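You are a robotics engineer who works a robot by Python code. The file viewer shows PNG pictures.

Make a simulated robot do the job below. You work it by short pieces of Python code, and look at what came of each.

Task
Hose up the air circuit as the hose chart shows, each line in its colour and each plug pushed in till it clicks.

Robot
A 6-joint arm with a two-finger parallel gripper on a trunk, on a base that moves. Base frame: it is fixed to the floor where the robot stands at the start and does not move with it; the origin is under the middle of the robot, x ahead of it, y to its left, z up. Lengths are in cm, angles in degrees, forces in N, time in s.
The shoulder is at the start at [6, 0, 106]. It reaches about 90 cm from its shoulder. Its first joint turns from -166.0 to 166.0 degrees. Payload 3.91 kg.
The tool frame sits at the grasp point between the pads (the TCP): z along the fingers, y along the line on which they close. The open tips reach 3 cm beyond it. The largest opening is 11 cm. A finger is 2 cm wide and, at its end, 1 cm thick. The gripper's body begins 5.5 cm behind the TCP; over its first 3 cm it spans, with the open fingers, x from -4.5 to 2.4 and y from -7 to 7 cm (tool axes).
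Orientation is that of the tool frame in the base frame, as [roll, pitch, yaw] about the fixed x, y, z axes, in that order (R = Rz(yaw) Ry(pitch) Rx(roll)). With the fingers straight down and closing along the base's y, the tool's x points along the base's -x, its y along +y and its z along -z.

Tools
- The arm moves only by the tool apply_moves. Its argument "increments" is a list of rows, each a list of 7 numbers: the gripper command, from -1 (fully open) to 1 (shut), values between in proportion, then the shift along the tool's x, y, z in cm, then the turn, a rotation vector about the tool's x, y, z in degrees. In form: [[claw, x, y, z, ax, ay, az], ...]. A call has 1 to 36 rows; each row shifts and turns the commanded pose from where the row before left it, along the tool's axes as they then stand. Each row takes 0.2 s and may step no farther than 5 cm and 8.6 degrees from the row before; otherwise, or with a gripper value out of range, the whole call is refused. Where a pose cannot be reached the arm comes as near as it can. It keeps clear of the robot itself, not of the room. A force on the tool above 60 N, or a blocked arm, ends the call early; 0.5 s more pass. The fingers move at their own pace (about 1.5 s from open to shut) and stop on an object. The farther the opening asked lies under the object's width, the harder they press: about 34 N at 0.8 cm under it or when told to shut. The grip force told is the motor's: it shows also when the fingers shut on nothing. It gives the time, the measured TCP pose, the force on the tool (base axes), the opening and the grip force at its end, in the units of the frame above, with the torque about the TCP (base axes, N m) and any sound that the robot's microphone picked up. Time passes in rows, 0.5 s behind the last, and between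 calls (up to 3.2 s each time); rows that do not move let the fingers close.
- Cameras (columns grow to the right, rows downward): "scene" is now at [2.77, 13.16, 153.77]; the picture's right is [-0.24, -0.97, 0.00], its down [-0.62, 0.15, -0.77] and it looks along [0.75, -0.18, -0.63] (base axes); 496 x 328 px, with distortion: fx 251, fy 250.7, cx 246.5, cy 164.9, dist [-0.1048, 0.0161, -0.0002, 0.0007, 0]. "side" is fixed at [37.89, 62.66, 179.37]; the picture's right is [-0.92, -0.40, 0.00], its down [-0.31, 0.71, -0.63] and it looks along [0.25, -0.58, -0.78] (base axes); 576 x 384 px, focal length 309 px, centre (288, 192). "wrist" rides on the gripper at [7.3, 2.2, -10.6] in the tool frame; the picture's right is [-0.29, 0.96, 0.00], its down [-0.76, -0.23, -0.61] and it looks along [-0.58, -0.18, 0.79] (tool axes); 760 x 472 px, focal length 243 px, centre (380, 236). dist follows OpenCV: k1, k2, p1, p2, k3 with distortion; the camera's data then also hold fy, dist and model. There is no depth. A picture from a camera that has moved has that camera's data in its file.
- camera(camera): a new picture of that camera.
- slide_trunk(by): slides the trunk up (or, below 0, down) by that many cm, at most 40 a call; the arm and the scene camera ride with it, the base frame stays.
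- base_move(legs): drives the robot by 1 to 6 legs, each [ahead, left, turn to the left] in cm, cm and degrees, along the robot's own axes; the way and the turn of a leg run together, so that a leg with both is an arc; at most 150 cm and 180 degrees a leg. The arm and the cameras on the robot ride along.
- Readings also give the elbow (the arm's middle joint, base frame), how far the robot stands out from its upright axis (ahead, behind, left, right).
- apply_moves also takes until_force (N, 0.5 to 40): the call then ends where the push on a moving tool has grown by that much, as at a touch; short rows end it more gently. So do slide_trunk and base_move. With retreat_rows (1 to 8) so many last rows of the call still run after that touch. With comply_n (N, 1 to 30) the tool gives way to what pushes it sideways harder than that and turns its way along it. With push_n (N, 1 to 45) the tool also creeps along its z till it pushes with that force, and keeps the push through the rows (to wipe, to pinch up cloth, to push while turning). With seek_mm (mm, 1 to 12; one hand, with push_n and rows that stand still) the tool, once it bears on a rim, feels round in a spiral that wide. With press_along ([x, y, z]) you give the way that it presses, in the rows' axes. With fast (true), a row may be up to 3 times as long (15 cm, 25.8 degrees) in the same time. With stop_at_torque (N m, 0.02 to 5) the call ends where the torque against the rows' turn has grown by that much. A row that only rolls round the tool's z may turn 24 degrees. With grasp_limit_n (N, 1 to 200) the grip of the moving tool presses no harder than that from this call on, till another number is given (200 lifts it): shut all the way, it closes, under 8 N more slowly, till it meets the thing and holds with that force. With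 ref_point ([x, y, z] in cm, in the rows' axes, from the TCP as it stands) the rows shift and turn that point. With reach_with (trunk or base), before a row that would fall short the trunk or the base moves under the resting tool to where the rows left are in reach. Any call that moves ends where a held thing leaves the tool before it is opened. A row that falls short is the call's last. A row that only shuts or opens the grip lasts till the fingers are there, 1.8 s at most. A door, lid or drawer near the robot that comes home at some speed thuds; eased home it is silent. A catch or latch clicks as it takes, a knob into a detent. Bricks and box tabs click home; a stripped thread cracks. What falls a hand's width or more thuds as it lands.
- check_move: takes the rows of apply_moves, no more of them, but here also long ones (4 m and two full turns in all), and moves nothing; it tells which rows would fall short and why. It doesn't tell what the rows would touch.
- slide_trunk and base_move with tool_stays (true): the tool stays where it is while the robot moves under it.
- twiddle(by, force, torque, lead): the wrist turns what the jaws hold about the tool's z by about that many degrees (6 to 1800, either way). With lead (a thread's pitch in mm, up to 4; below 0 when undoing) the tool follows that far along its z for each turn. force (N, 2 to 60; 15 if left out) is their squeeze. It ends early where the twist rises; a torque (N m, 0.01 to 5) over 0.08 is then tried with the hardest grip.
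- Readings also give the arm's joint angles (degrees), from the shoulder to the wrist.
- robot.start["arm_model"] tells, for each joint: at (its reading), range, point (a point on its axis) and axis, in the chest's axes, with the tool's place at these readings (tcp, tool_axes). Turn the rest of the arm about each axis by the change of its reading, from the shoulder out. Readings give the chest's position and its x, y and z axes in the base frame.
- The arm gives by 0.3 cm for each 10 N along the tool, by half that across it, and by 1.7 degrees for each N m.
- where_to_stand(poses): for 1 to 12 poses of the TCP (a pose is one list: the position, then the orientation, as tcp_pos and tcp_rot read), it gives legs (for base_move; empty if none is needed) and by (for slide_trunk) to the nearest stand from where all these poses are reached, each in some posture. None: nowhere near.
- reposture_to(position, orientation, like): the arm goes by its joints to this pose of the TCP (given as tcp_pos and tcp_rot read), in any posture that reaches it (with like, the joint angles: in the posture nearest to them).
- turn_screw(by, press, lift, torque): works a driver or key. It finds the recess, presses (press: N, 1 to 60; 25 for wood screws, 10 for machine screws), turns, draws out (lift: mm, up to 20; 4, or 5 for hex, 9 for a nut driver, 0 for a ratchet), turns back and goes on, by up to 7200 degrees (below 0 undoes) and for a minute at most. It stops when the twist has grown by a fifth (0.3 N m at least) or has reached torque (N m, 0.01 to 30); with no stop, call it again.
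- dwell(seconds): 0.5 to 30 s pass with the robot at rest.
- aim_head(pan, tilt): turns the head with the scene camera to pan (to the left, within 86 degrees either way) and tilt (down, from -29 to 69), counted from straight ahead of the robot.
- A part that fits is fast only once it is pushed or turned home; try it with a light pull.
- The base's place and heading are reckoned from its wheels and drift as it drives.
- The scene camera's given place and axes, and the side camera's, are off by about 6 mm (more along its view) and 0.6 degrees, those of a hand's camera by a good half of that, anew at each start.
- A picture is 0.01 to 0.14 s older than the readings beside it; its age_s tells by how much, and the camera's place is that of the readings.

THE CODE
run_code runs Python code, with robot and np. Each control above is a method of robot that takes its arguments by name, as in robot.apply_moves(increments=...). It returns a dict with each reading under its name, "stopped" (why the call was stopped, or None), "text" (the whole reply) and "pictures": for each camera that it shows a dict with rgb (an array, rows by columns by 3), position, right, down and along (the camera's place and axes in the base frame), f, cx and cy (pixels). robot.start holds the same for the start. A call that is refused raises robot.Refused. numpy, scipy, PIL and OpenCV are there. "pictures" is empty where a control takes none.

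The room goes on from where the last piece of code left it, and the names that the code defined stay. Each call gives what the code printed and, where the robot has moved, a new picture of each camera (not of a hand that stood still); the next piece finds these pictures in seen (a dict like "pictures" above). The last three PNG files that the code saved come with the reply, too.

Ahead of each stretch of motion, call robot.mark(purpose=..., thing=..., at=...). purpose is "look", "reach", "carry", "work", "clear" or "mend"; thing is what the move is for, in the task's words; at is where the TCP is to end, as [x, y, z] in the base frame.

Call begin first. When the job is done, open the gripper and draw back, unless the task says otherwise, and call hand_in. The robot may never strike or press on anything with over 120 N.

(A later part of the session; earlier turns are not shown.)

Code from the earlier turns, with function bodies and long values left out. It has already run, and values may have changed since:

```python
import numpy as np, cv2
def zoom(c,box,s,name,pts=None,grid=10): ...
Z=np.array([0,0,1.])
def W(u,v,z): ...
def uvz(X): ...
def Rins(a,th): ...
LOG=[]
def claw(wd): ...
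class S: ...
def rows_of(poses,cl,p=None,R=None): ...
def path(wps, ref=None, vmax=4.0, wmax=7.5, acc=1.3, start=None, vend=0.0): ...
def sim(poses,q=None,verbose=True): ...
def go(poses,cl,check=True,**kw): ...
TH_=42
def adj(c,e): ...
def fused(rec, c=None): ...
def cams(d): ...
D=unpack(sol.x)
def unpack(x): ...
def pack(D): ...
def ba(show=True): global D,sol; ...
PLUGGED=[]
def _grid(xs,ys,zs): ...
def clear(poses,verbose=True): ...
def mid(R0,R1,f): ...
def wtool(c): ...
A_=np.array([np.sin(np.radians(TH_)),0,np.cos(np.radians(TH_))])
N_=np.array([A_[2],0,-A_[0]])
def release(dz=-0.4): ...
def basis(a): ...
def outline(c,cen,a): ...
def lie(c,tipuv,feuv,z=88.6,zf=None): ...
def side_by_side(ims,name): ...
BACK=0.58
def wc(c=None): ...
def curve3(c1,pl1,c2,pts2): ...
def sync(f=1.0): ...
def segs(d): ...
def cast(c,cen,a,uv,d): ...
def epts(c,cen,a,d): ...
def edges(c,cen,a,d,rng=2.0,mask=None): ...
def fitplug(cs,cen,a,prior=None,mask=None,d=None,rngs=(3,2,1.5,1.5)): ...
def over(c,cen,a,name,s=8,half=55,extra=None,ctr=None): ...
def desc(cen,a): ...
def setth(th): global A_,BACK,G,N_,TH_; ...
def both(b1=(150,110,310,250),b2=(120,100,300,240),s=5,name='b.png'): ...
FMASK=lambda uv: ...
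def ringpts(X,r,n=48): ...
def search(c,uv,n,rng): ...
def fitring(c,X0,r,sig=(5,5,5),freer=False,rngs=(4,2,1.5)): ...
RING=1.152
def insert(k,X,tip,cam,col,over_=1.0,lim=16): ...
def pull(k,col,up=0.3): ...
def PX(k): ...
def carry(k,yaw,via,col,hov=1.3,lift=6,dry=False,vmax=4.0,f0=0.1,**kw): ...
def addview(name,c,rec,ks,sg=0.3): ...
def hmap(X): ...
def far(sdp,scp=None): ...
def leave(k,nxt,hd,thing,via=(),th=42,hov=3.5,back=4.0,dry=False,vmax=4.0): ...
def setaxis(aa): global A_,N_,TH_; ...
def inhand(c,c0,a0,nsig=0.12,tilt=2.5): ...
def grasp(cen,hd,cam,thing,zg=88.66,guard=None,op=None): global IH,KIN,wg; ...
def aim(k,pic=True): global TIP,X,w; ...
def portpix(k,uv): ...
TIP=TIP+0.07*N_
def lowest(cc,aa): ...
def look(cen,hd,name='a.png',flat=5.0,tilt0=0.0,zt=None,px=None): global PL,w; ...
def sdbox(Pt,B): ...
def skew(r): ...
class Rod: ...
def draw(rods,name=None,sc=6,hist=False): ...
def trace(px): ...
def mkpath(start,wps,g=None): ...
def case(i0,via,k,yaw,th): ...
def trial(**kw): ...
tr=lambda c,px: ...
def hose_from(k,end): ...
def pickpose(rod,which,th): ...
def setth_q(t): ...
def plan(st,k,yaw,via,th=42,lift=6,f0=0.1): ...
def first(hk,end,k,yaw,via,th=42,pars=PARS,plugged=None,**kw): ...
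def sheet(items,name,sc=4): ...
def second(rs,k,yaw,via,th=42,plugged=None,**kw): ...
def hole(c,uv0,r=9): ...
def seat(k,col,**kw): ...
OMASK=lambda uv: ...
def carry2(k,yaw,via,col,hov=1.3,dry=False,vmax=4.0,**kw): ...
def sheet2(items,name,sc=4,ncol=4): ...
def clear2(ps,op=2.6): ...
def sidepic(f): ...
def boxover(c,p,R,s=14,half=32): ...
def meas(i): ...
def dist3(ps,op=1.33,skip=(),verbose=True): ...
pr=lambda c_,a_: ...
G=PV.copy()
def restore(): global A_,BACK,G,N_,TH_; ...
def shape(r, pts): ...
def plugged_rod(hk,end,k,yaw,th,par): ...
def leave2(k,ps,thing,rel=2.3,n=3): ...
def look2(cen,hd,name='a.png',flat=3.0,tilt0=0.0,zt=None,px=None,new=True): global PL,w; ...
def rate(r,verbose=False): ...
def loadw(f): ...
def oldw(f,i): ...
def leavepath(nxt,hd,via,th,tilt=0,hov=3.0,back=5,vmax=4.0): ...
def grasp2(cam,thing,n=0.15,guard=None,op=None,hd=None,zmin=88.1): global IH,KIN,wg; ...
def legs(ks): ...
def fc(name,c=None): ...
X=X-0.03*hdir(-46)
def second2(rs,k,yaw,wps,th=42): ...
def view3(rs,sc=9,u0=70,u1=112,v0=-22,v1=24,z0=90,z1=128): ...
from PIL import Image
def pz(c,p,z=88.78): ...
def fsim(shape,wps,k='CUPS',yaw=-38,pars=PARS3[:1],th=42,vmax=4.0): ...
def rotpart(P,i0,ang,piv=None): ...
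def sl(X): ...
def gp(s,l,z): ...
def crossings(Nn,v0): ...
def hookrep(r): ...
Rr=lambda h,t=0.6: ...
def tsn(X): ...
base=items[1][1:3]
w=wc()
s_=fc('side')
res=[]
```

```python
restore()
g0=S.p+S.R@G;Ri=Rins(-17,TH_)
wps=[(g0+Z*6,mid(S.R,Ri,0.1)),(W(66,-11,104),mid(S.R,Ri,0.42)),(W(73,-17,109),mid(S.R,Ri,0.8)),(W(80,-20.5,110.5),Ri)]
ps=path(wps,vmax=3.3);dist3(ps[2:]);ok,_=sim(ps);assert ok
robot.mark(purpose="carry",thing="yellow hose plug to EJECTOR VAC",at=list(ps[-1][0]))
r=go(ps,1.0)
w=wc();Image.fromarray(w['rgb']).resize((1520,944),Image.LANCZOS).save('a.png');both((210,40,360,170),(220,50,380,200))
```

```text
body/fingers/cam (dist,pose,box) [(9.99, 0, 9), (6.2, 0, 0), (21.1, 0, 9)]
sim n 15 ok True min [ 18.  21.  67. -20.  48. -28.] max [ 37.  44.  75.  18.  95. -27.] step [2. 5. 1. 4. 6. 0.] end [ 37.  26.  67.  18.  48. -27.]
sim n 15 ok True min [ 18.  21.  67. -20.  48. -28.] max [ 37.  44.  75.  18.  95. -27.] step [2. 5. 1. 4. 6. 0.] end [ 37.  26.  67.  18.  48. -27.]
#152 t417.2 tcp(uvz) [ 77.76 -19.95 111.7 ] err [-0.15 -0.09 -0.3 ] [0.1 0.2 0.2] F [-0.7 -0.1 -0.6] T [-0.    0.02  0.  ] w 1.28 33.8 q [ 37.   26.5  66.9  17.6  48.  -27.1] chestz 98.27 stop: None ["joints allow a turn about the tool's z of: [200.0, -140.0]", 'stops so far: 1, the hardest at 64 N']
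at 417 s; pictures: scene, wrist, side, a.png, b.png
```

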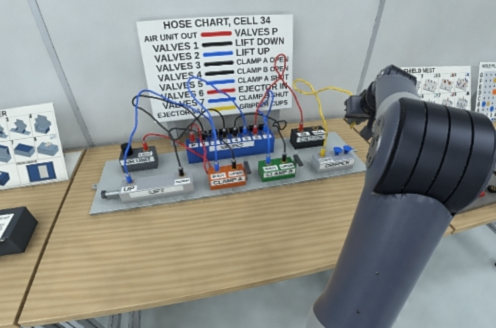

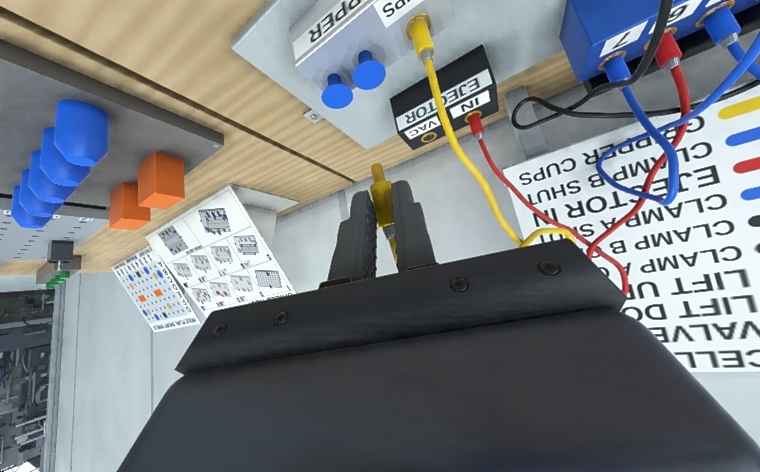

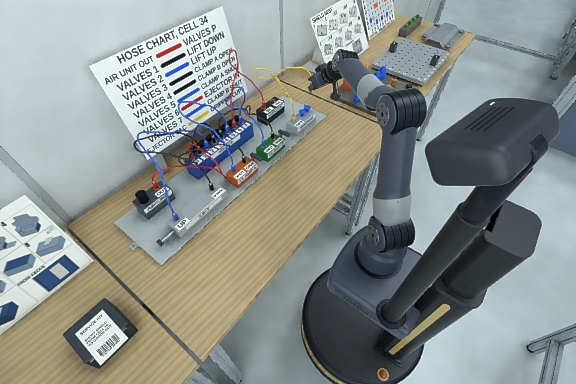

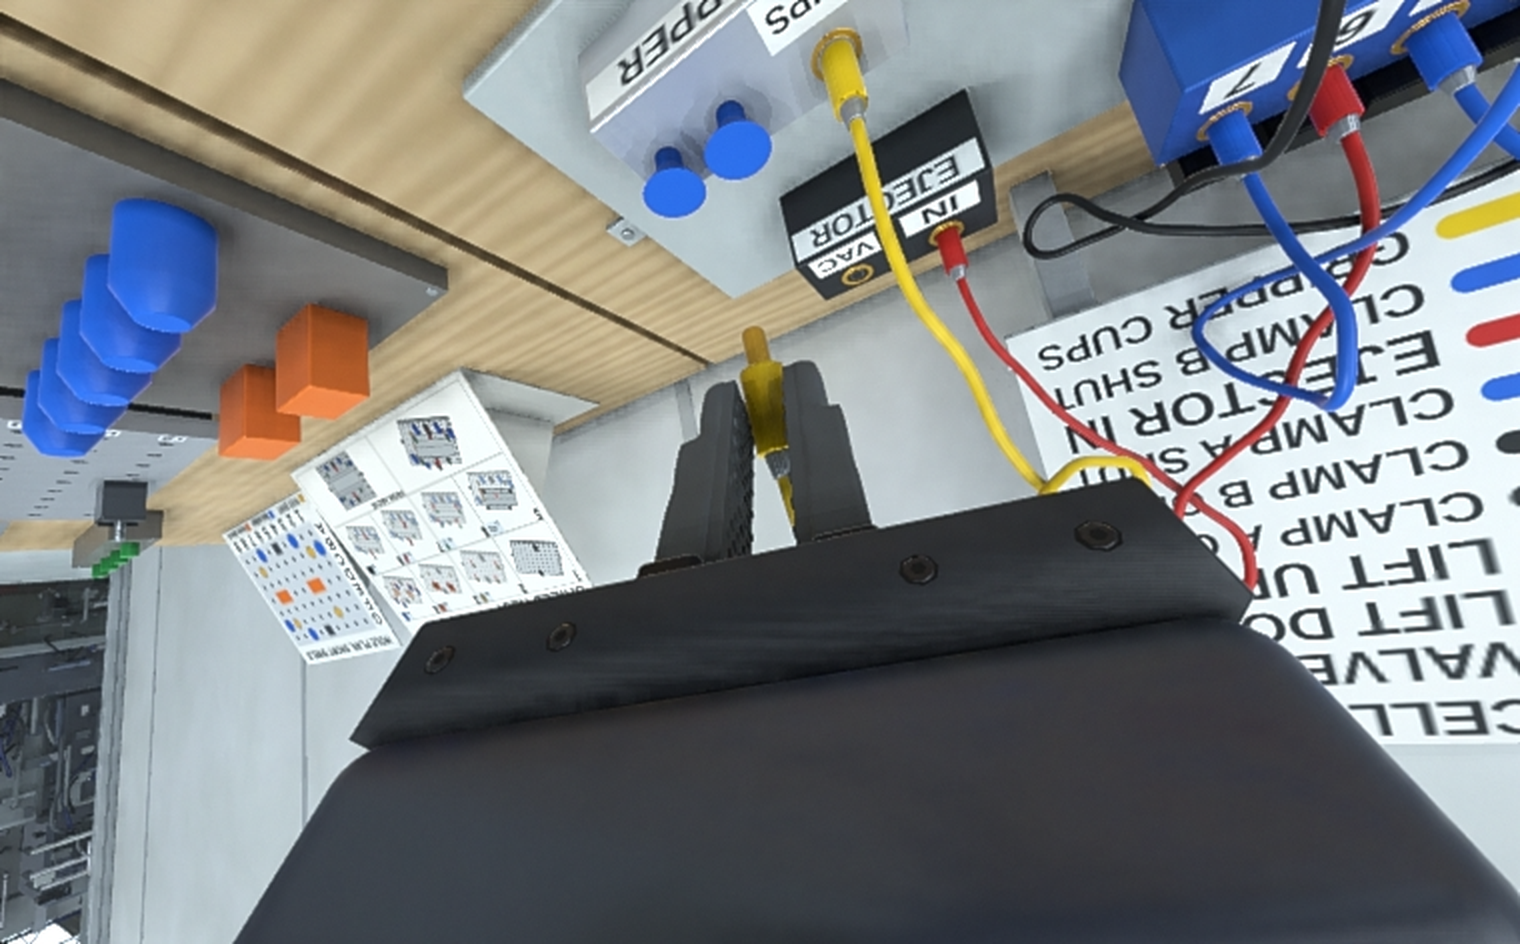

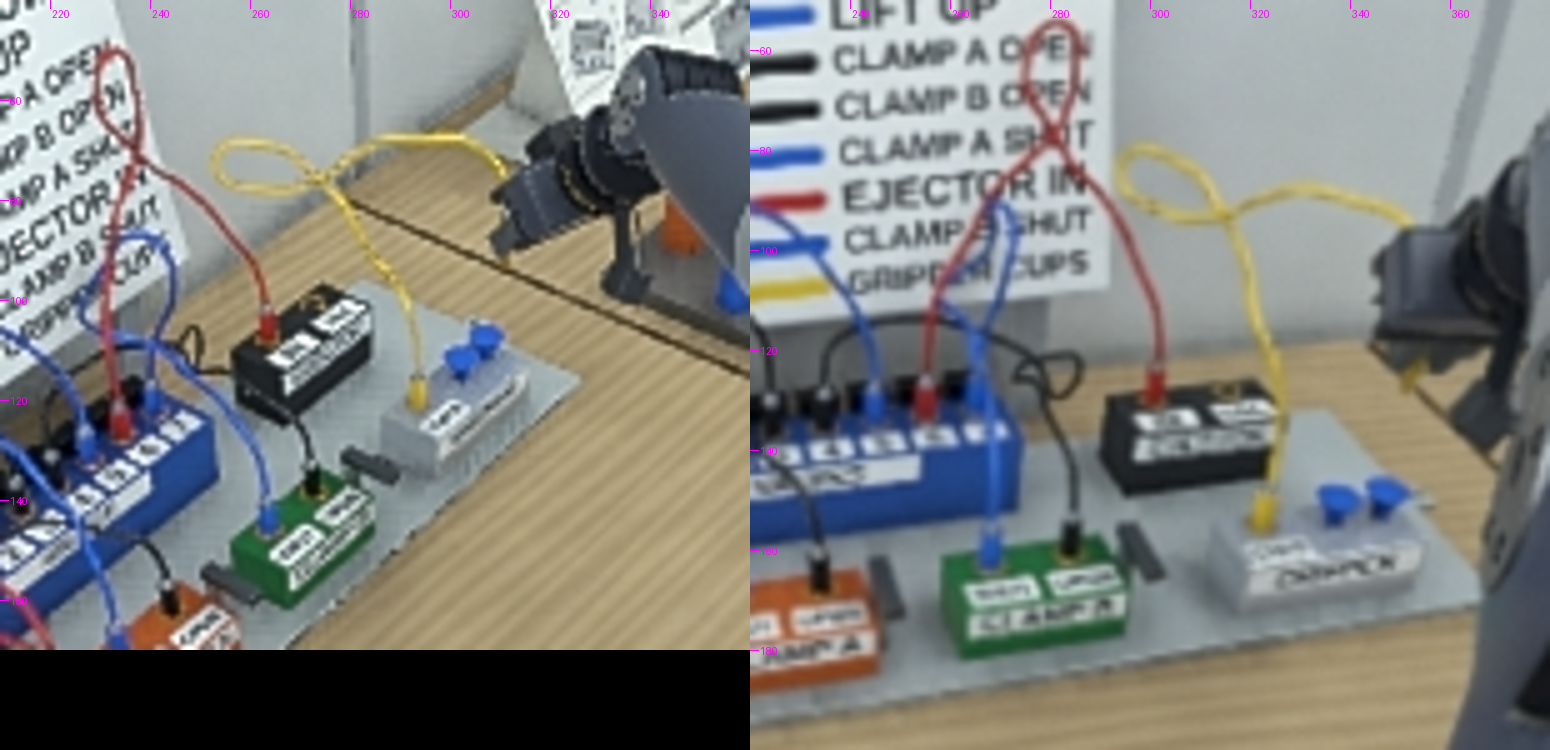

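```python
s_=fc('side');c_=fc('scene')
zoom(s_,(245,58,318,125),13,'a.png');zoom(c_,(288,72,360,158),11,'b.png');zoom(w,(410,115,490,160),12,'c.png')
Xv,rr,n=fitring(w,PX('VAC'),RING,sig=(0.3,0.3,0.01),rngs=(4,3,2,1.5),freer=True);print(uvz(Xv).round(2),rr,n)
Xi,rr,n=fitring(w,PX('IN'),RING,sig=(0.3,0.3,0.01),rngs=(4,3,2,1.5),freer=True);print(uvz(Xi).round(2),rr,n)
```

```text
[100.36 -20.65  94.99] 1.2294356920640315 44
[100.13 -14.23  95.12] 1.1695186746559674 39
at 417 s; pictures: a.png, b.png, c.png
```

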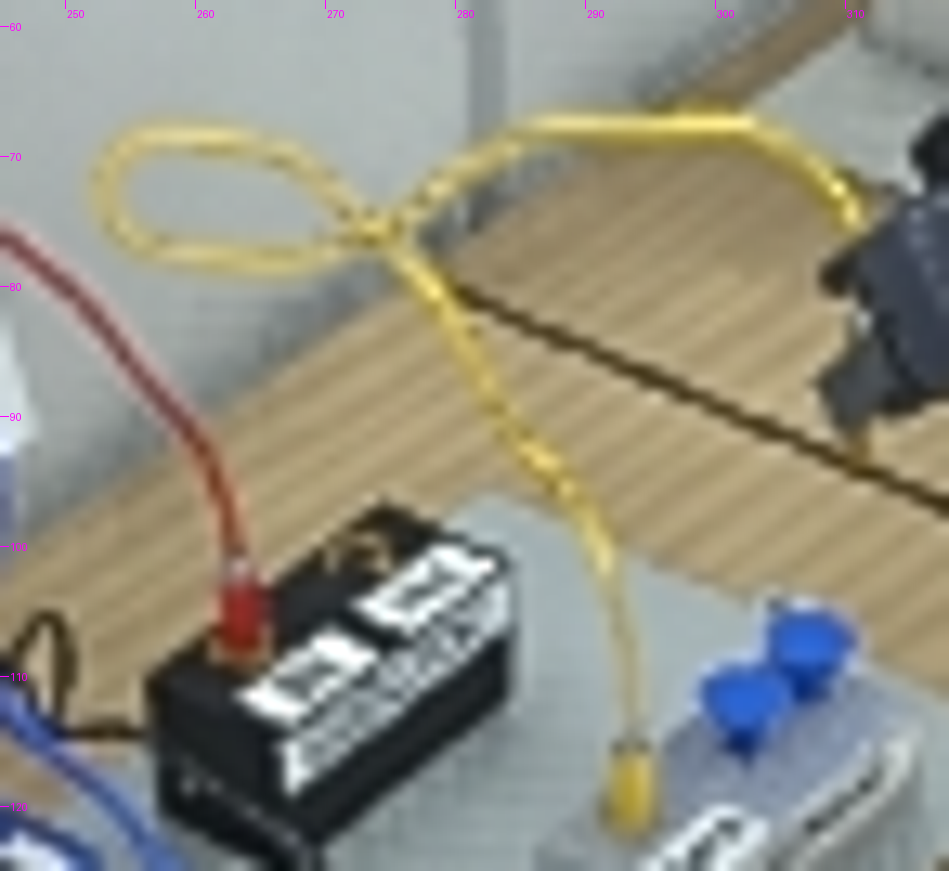

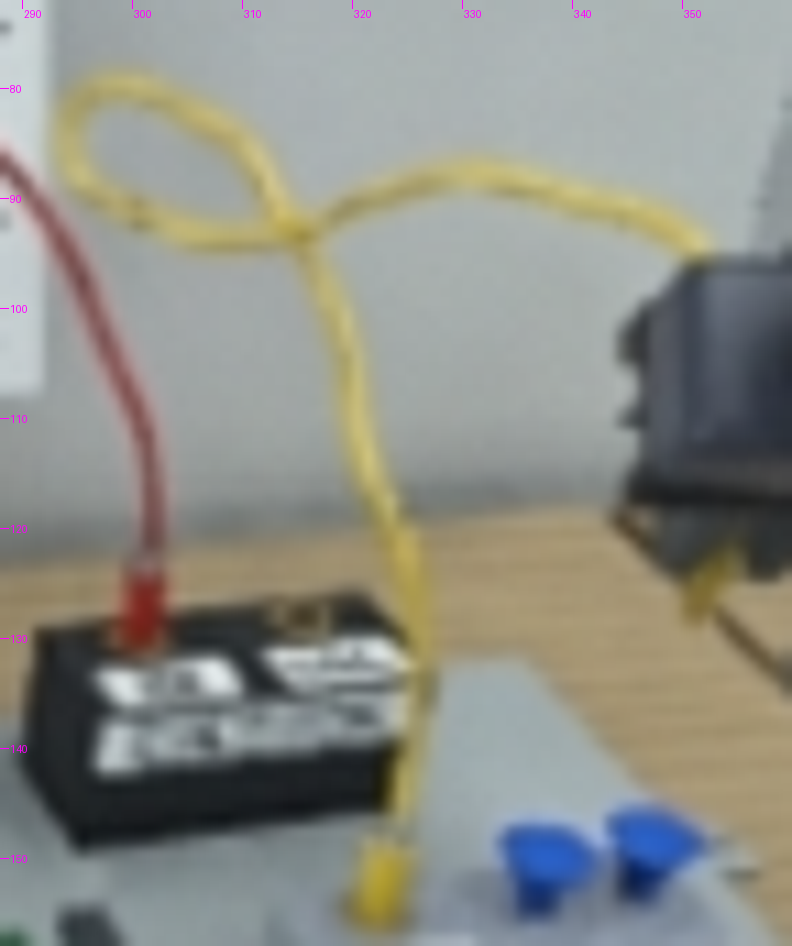

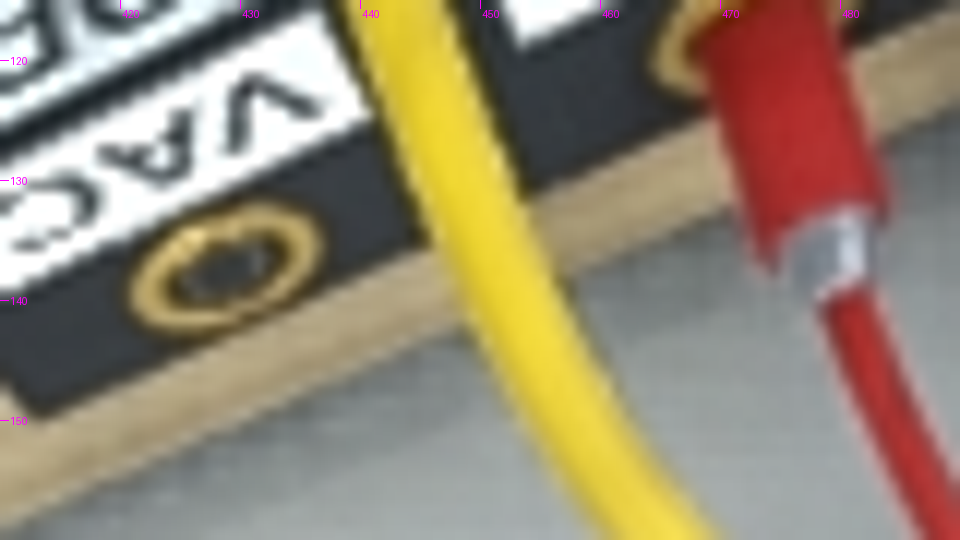

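```python
legC1=[(293,115),(292.5,107),(290.5,99),(287,94.5),(283,90),(280,83),(276,78),(271,73.5),(266,69.5),(259,68),(255,68.5)]
legC2=[(324,145),(325.5,132),(324,121),(320.5,111),(319,102),(316,95),(313,90),(309,84),(303,80.3),(298,79.3)]
legH1=[(310,73.5),(307,70),(302,67),(293,67),(285,68),(279,72),(274,75.5),(268,77.5),(261,77.5),(256,76.5),(253,74)]
legH2=[(351.5,94.5),(346,91),(338,89),(330,87.3),(322,89.5),(315,92.8),(308,93.5),(301,92),(295.5,89),(293.7,85)]
print('CUPS leg');C3=curve3(s_,legC1,c_,legC2)
print('held leg');H3=curve3(s_,legH1,c_,legH2)
```

```text
CUPS leg
(324, 145) [ 85.38 -15.94  97.88] [0.0, 0.0] [293. 113.]
(325.5, 132) [ 86.01 -15.77 102.68] [0.0, 0.0] [291. 103.]
(324, 121) [ 87.8  -15.45 105.83] [0.02, 0.02] [288.  95.]
(320.5, 111) [ 89.65 -14.54 108.59] [0.02, 0.02] [282.  89.]
(319, 102) [ 90.82 -14.07 111.28] [0.01, 0.01] [279.  82.]
(316, 95) [ 92.07 -13.26 113.2 ] [0.01, 0.01] [275.  77.]
(313, 90) [ 93.09 -12.45 114.54] [0.0, 0.0] [272.  74.]
(309, 84) [ 97.87 -13.22 114.65] [0.0, 0.0] [263.  69.]
(303, 80.3) [ 89.53  -6.75 119.43] [0.0, 0.0] [269.  72.]
(298, 79.3) [ 84.01  -2.54 122.01] [0.01, 0.01] [273.  75.]
held leg
(351.5, 94.5) [ 80.17 -17.47 118.24] [0.0, 0.0] [307.  70.]
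(346, 91) [ 76.37 -12.65 121.18] [0.0, 0.0] [309.  72.]
(338, 89) [ 87.82 -17.95 116.66] [0.01, 0.01] [291.  67.]
(330, 87.3) [ 89.13 -15.91 116.82] [0.01, 0.01] [285.  68.]
(322, 89.5) [ 90.57 -14.15 115.63] [0.0, 0.0] [280.  72.]
(315, 92.8) [ 92.74 -13.14 113.69] [0.0, 0.0] [274.  76.]
(308, 93.5) [ 95.68 -12.25 112.26] [0.0, 0.0] [266.  78.]
(301, 92) [101.49 -12.51 110.4 ] [0.07, 0.07] [256.  77.]
(295.5, 89) [ 97.82  -8.64 113.41] [0.2, 0.2] [256.  77.]
(293.7, 85) [ 97.68  -7.65 114.76] [0.0, 0.0] [254.  75.]
at 417 s; pictures: none, as the robot has not moved
```

```python
for yaw in(-30,-10,0,5,10):
    Ri=Rins(yaw,TH_);p=PX('VAC')+Z*0.8-Ri@G
    ps=path([(W(90,-24,107),mid(S.R,Ri,0.7)),(PX('VAC')+Z*4.6,Ri),(PX('VAC')+Z*0.8,Ri)])
    print(yaw);sim(ps);print(robot.check_move(increments=rows_of(ps,1.0))['text'][:300])
```

```text
-30
sim n 11 ok True min [ 23.  26.  24.  -7.  46. -27.] max [37. 64. 67. 18. 53. 10.] step [2. 6. 7. 4. 3. 6.] end [23. 64. 29. -7. 46. 10.]
every row is in reach
-10
sim n 11 ok True min [ 28.  26.  21.  14.  48. -29.] max [ 37.  65.  67.  19.  56. -22.] step [2. 6. 8. 1. 4. 2.] end [ 28.  65.  26.  15.  49. -24.]
every row is in reach
0
sim n 11 ok True min [ 30.  26.  13.  18.  48. -38.] max [ 38.  68.  67.  24.  64. -27.] step [2. 7. 9. 2. 4. 4.] end [ 30.  68.  20.  24.  56. -37.]
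every row is in reach
5
sim n 11 ok True min [ 31.  26.   6.  18.  48. -42.] max [ 38.  71.  67.  27.  69. -27.] step [ 2.  7. 10.  3.  4.  5.] end [ 31.  71.  15.  27.  61. -42.]
every row is in reach
10
sim n 11 ok False min [ 32.  26.  -9.  18.  48. -46.] max [ 39.  78.  67.  29.  79. -27.] step [ 2. 11. 19.  4.  7.  6.] end [ 32.  75.   7.  29.  67. -46.]
would fall short: row 8 (row 8: joint 3 at its end (1 is at the shoulder); short by 0.6 cm and 0.0 degrees; another posture of the arm reaches the last pose; with reach_with the robot looks for a place from which the rows are in reach)
at 417 s; pictures: scene, wrist, side
```

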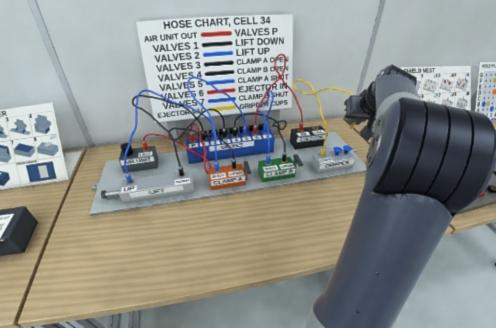

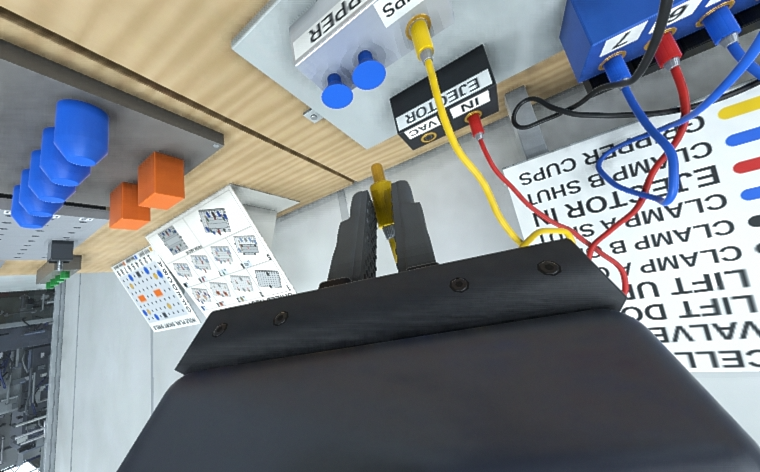

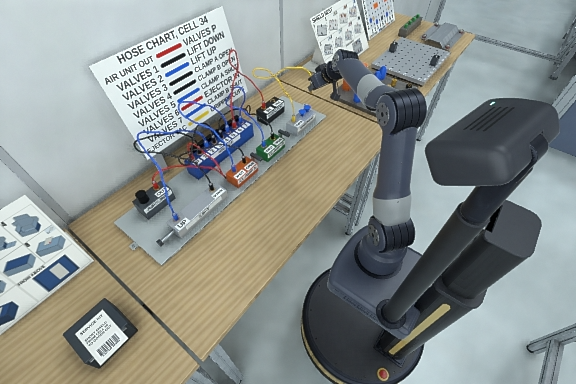

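```python
D['port']['VAC']=np.array([100.5,-20.75,94.99]);print(uvz(PX('VAC')))
ps=carry2('VAC',-33,[(W(87,-21.7,108.5),0.7),(W(95.5,-21.6,103.7),1)],'yellow',vmax=3.0,dry=True)
for p,R in ps: print(uvz(p+R@G).round(1),'cam',uvz(p+R@np.array([7.3,2.2,-10.6])).round(1))
d=dist3(ps);assert min(x[0] for x in d)>1.5
r=carry2('VAC',-33,[(W(87,-21.7,108.5),0.7),(W(95.5,-21.6,103.7),1)],'yellow',vmax=3.0)
both((210,40,360,170),(220,50,380,200))
```

```text
[100.5        -20.75        94.98966082]
clear [('body', 8.0, 10), ('cam', 10.0, 8), ('fing', 3.0, 10)]
sim n 11 ok True min [ 22.  26.  24.  -9.  46. -27.] max [37. 63. 67. 18. 52. 14.] step [2. 4. 5. 6. 1. 9.] end [22. 63. 24. -9. 52. 14.]
[ 80.7 -20.7 110.4] cam [ 67.4 -13.9 114.9]
[ 82.5 -21.1 110. ] cam [ 69.6 -13.6 114.5]
[ 85.  -21.6 109.2] cam [ 72.7 -13.2 113.7]
[ 87.4 -21.7 108.3] cam [ 75.6 -12.7 112.8]
[ 89.9 -21.7 107.2] cam [ 78.3 -12.3 111.7]
[ 92.2 -21.7 105.9] cam [ 80.9 -12.  110.4]
[ 94.4 -21.6 104.4] cam [ 83.3 -11.8 108.9]
[ 96.6 -21.5 102.9] cam [ 85.5 -11.7 107.4]
[ 98.7 -21.2 101.2] cam [ 87.6 -11.3 105.7]
[100.1 -20.8 100. ] cam [ 88.9 -11.  104.5]
[100.6 -20.7  99.5] cam [ 89.5 -10.9 104. ]
body/fingers/cam (dist,pose,box) [(5.61, 10, 30), (2.71, 10, 30), (6.23, 10, 34)]
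clear [('body', 8.0, 10), ('cam', 10.0, 8), ('fing', 3.0, 10)]
sim n 11 ok True min [ 22.  26.  24.  -9.  46. -27.] max [37. 63. 67. 18. 52. 14.] step [2. 4. 5. 6. 1. 9.] end [22. 63. 24. -9. 52. 14.]
sim n 11 ok True min [ 22.  26.  24.  -9.  46. -27.] max [37. 63. 67. 18. 52. 14.] step [2. 4. 5. 6. 1. 9.] end [22. 63. 24. -9. 52. 14.]
#153 t420.6 tcp(uvz) [ 98.76 -19.79 100.84] err [ 0.01 -0.28 -0.16] [-0.1  0.3 -0.1] F [ 0.  -1.  -0.3] T [-0.01  0.01  0.01] w 1.28 33.9 q [22.3 62.9 24.4 -9.6 51.8 14.1] chestz 98.26 stop: None ["joints allow a turn about the tool's z of: [150.0, -180.0]", 'stops so far: 1, the hardest at 64 N']
in hand: centre s 0.43 n 0.04 | tip s 3.19 n 0.08 y -0.06 | angle 42.8 yaw -1.2 rms 0.60
port [100.5  -20.78  95.03] vs map [ 0.   -0.03  0.04] r 1.17 n 48 tip [100.61 -20.89  96.14] G [100.66 -20.93  99.34]
at 425 s; pictures: scene, wrist, side, a.png, b.png
```

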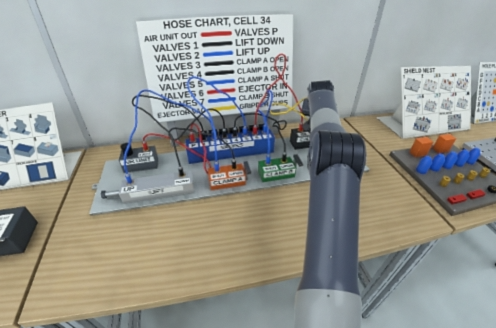

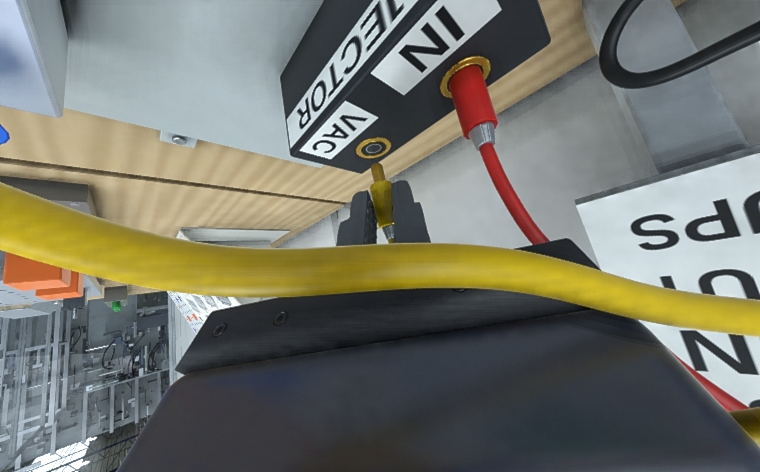

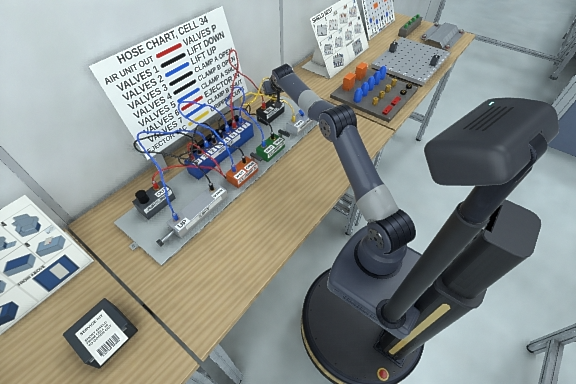

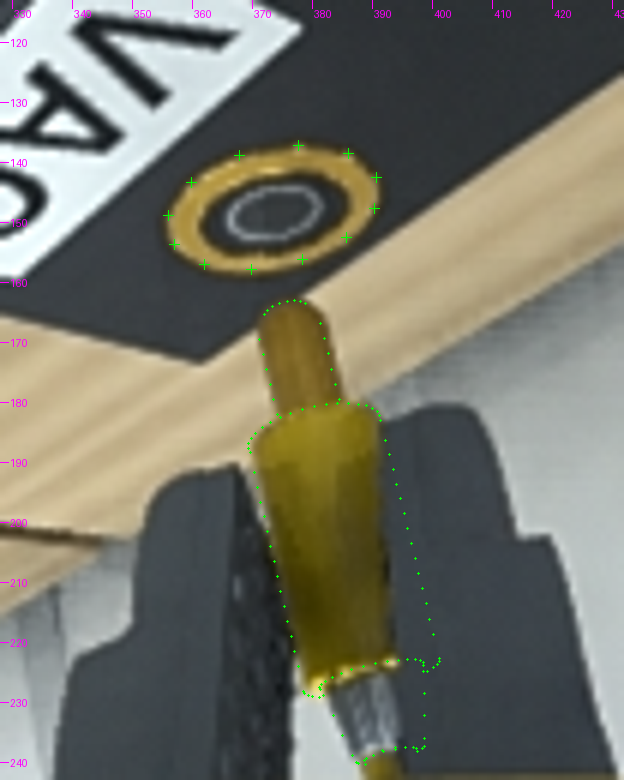

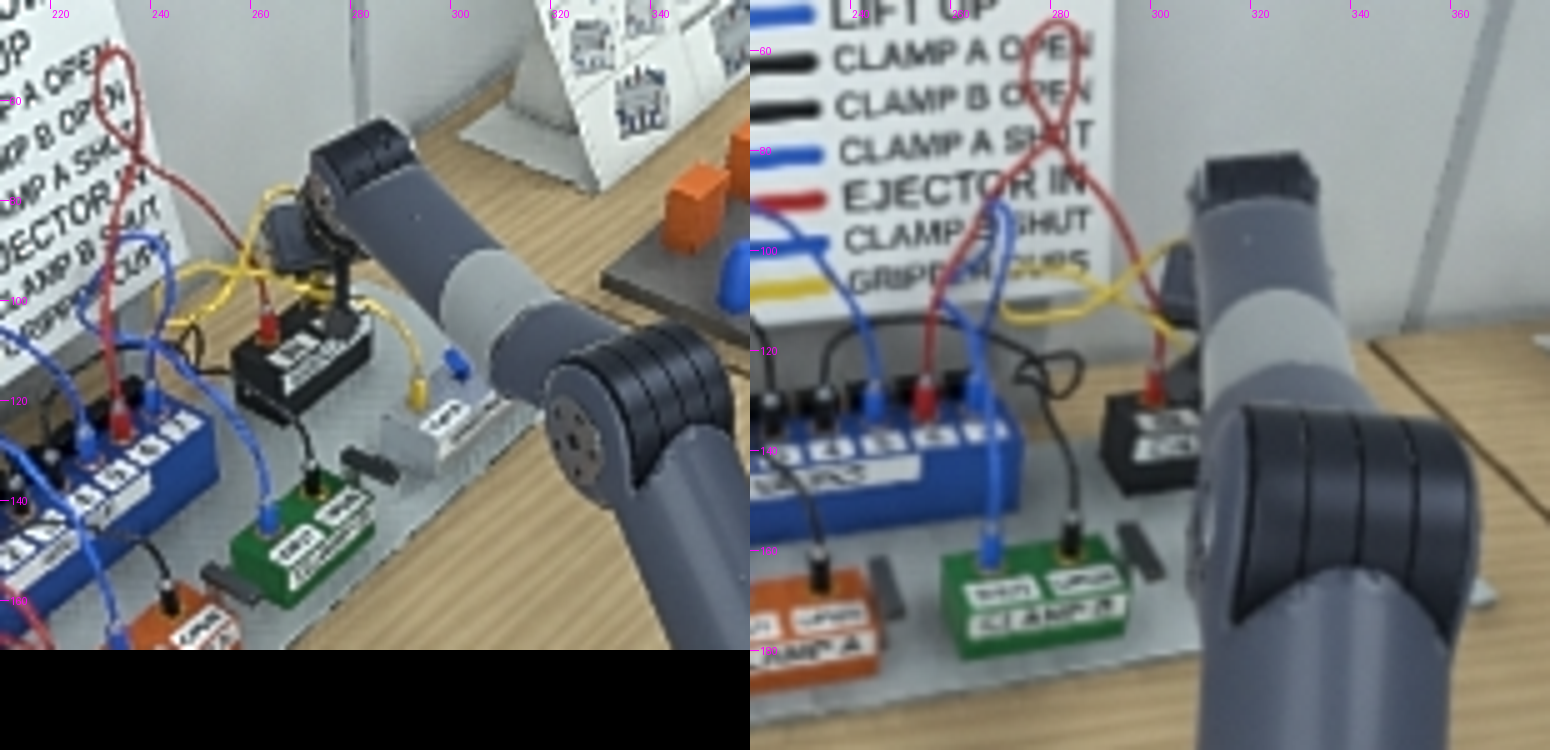

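```python
k='VAC';X_h=X.copy()
pf,Rf=fused(LOG[-1],w['raw']);d=X-(pf+Rf@(TIP-0.13*N_));h=-d[2];d[2]=0;print(uvz(d).round(2),round(h,2))
robot.mark(purpose="work",thing="yellow hose plug into EJECTOR VAC",at=list(S.p+d-Z*(h+1.4)))
p0=S.p.copy();R_=S.R.copy();hh=h-0.27
r=go([(p0+d*0.8-Z*hh*0.45,R_),(p0+d-Z*hh*0.85,R_),(p0+d-Z*hh,R_)],1.0,check=False)
w=wc();pf,Rf=fused(LOG[-1],w['raw'])
X2,rr,n=fitring(w,X_h,RING,sig=(0.004,0.3,0.3),rngs=(4,3,2,1.5),freer=True)
print('ring',uvz(X2).round(3),rr,n,'in tool',tsn(X2),'TIP',tsn(pf+Rf@TIP))
zoom(w,(356,140,402,186),20,'a.png')
```

```text
[-0.22  0.18  0.  ] 1.11
#154 t426.4 tcp(uvz) [ 98.49 -19.52  99.96] err [-0.05 -0.19 -0.19] [-0.   0.3 -0.1] F [-0.8  0.2  0.2] T [ 0.02 -0.    0.01] w 1.28 33.5 q [22.3 62.3 26.8 -9.9 50.  14.6] chestz 98.25 stop: None ["joints allow a turn about the tool's z of: [150.0, -180.0]", 'stops so far: 1, the hardest at 64 N']
ring [100.5   -20.851  94.939] 1.1743181524245665 43 in tool [ 3.527 -0.166  0.014] TIP [3.199 0.056 0.019]
at 427 s; pictures: scene, wrist, side, a.png
```

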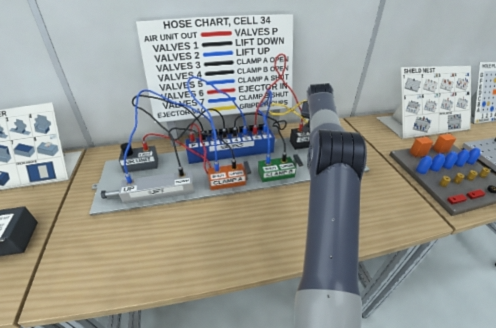

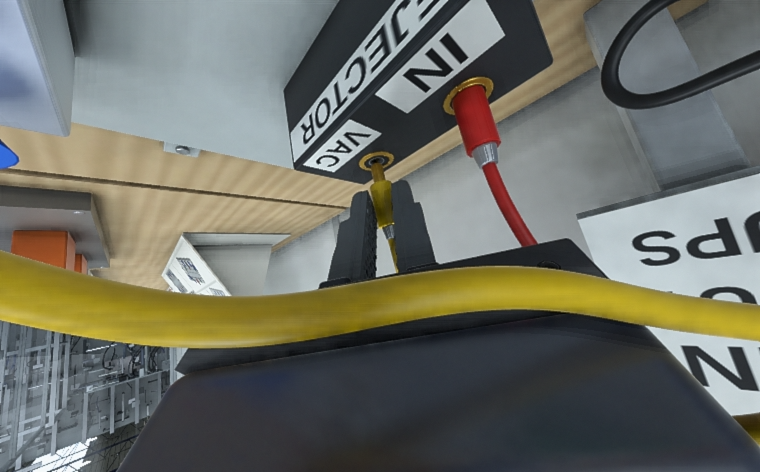

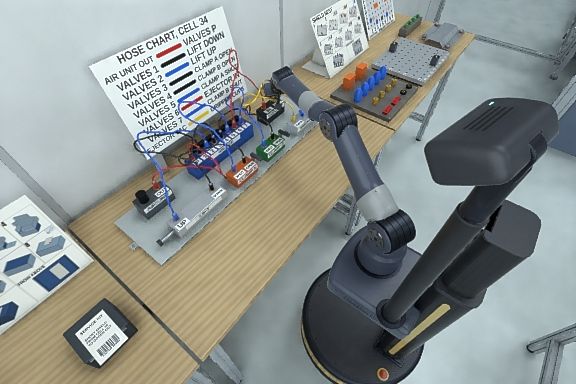

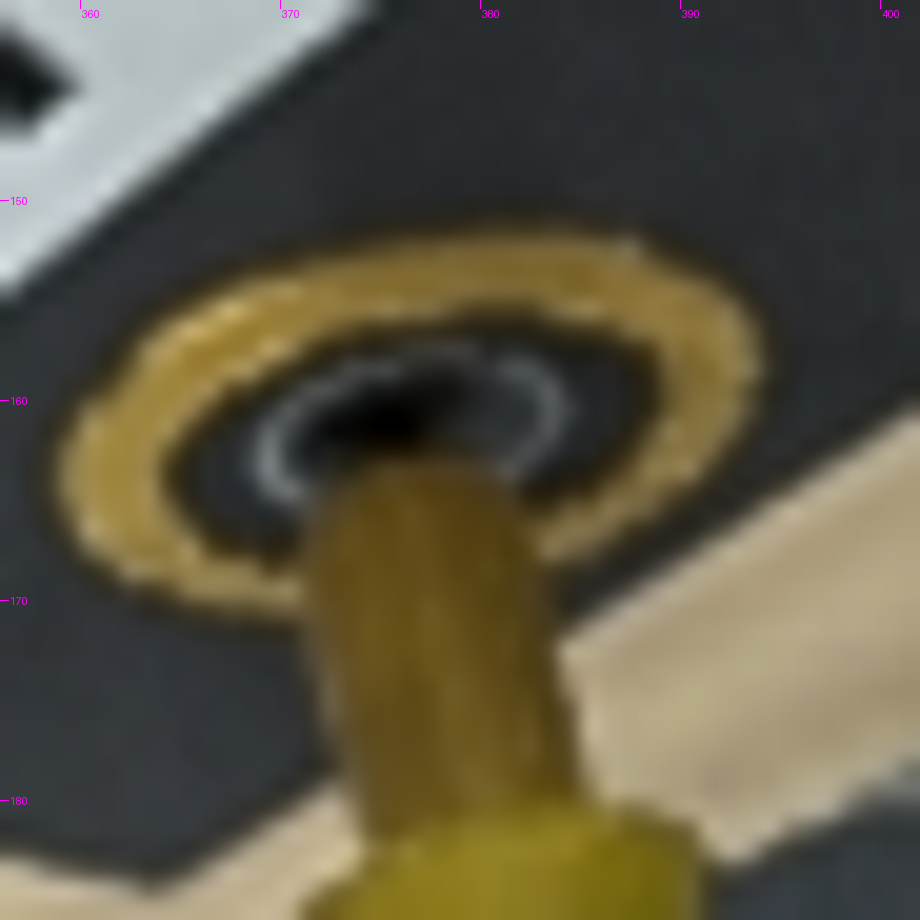

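```python
h=0.29;k='VAC'
d=-0.05*(Rf@N_);d[2]=0
S.seat=S.p+d-Z*(h+1.40);S.seatm=S.pm[2]-(h+1.40)
robot.mark(purpose="work",thing="yellow hose plug into EJECTOR VAC",at=list(S.seat))
tot=h+1.40+0.9;n1=10;p0=S.p.copy();R_=S.R.copy()
r=go([(p0+d-Z*tot*(i+1)/n1,R_) for i in range(n1)],1.0,until_force=16)
print('short of seat by',round(S.pm[2]-S.seatm,2))
if 'snap' in r['text']:
    if r['stopped']:
        sync();S.seat=S.p+Z*0.08;pull(k,'yellow',up=0.42)
    else: pull(k,'yellow',up=0.35)
    PLUGGED.append(k)
c=wc();zoom(c,(330,130,430,250),5,'a.png')
```

```text
sim n 10 ok True min [ 22.  62.  27. -10.  46.  15.] max [ 22.  63.  30. -10.  50.  16.] step [0. 0. 0. 0. 0. 0.] end [ 22.  63.  30. -10.  46.  16.]
#155 t430.6 tcp(uvz) [ 98.3  -19.31  98.28] err [-0.28  0.05  0.72] [-0.5 -0.3 -0.2] F [-3.1  0.7 14.1] T [-0.07 -0.14 -0.05] w 1.27 34.2 q [ 22.2  62.3  30.1 -10.7  46.1  15.7] chestz 98.29 stop: None ["joints allow a turn about the tool's z of: [150.0, -180.0]", 'heard: snap', 'stops so far: 1, the hardest at 64 N']
short of seat by 0.01
#156 t431.6 tcp(uvz) [ 98.47 -19.42  98.4 ] err [-0.12 -0.07 -0.41] [0.3 0.6 0. ] F [-2.5  1.5 -3. ] T [0.15 0.08 0.02] w 1.27 34.0 q [22.3 62.8 28.4 -9.9 48.4 14.9] chestz 98.14 stop: None ["joints allow a turn about the tool's z of: [150.0, -180.0]", 'stops so far: 1, the hardest at 64 N']
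rose by 0.12
at 432 s; pictures: scene, wrist, side, a.png
```

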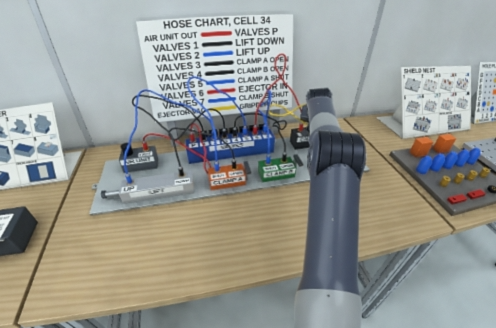

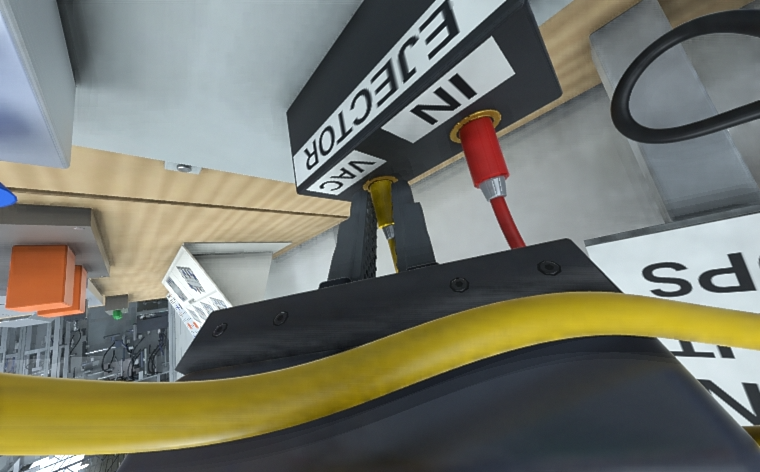

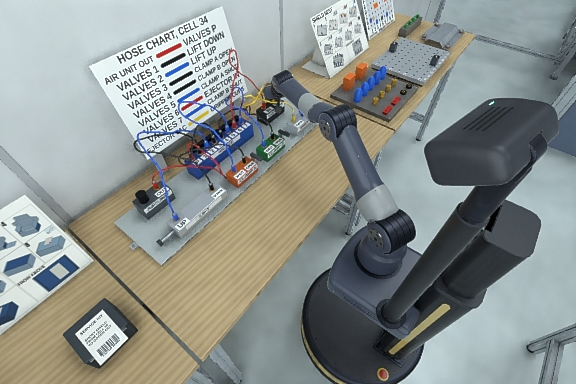

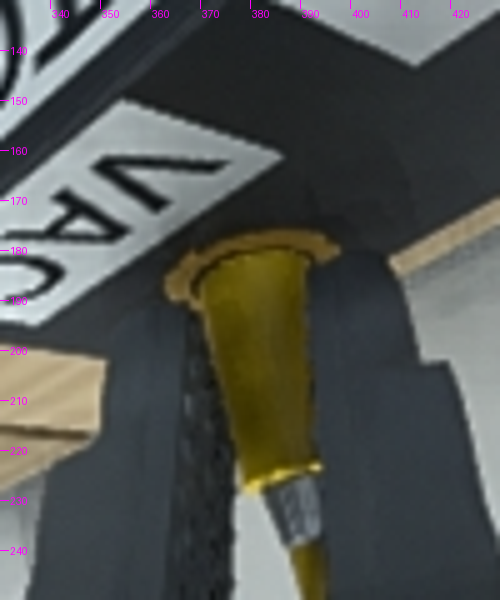

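```python
p_=S.seat.copy();R_=S.R.copy();g0=p_+R_@G
Re=Rins(-15,TH_)
wps=[(g0-R_[:,2]*2.5+Z*1.5,R_),(W(95,-20.8,104.5),R_),(W(87,-21.3,109.5),mid(R_,Re,0.15)),(W(78,-21,113),mid(R_,Re,0.6)),(W(69,-20,115),Re)]
ps=path(wps,start=(p_,R_),vmax=3.3);dist3(ps[1:],2.4);ok,_=sim(ps);assert ok
for p,R in ps: print(uvz(p+R@G).round(1),'cam',uvz(p+R@np.array([7.3,2.2,-10.6])).round(1))
robot.mark(purpose="clear",thing="yellow hose plug in EJECTOR VAC, let go",at=list(ps[-1][0]))
go([(p_,R_),(p_,R_)],claw(2.4),check=False)
cl=[claw(2.4) if uvz(p+R@G)[0]>90 else -1.0 for p,R in ps]
r=go(ps,cl)
w=wc();Image.fromarray(w['rgb']).resize((1520,944),Image.LANCZOS).save('a.png')
zoom(robot.camera(camera='side')['pictures']['side'],(110,30,340,260),6,'b.png')
zoom(robot.camera(camera='scene')['pictures']['scene'],(85,5,375,220),6,'c.png')
```

```text
body/fingers/cam (dist,pose,box) [(6.6, 0, 30), (0.95, 0, 35), (6.58, 0, 34)]
sim n 14 ok True min [ 22.  12.  28. -10.  48. -40.] max [47. 63. 77. 25. 56. 15.] step [3. 5. 5. 5. 2. 8.] end [ 47.  12.  77.  25.  56. -40.]
[100.2 -20.3  97.7] cam [ 89.1 -10.4 102.2]
[ 99.4 -19.7  99.5] cam [ 88.3  -9.9 104. ]
[ 97.6 -20.  102.2] cam [ 86.5 -10.2 106.7]
[ 95.2 -20.8 104.3] cam [ 84.1 -10.9 108.8]
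[ 92.7 -21.  106.2] cam [ 81.5 -11.3 110.7]
[ 89.9 -21.2 108. ] cam [ 78.5 -11.6 112.5]
[ 87.1 -21.3 109.5] cam [ 75.5 -12.  114. ]
[ 84.1 -21.3 110.8] cam [ 72.2 -12.4 115.3]
[ 81.1 -21.2 112. ] cam [ 68.8 -12.9 116.5]
[ 78.1 -21.  113. ] cam [ 65.3 -13.4 117.5]
[ 75.  -20.8 113.8] cam [ 61.9 -13.7 118.3]
[ 71.8 -20.4 114.5] cam [ 58.4 -14.  119. ]
[ 69.8 -20.1 114.9] cam [ 56.2 -14.  119.4]
[ 69. -20. 115.] cam [ 55.4 -14.1 119.5]
#157 t432.4 tcp(uvz) [ 98.46 -19.43  98.32] err [-0.12 -0.07 -0.14] [ 0.3  0.4 -0.1] F [0.2 0.  0.1] T [ 0.02  0.03 -0.04] w 2.42 0.0 q [22.3 62.7 28.8 -9.9 47.8 15. ] chestz 98.16 stop: None ["joints allow a turn about the tool's z of: [150.0, -180.0]", 'stops so far: 1, the hardest at 64 N']
sim n 14 ok True min [ 22.  12.  29. -10.  48. -40.] max [47. 63. 77. 25. 56. 15.] step [3. 5. 5. 5. 2. 8.] end [ 47.  12.  77.  25.  56. -40.]
#158 t436.1 tcp(uvz) [ 66.64 -19.49 116.45] err [-0.25 -0.05 -0.05] [-0.3  0.1 -0.3] F [-1.   0.5  0.2] T [0.01 0.02 0.02] w 10.99 0.1 q [ 46.9  12.3  77.3  24.7  55.4 -39.2] chestz 98.23 stop: None ["joints allow a turn about the tool's z of: [210.0, -130.0]", 'stops so far: 1, the hardest at 64 N']
at 436 s; pictures: scene, wrist, side, a.png, b.png, c.png
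```

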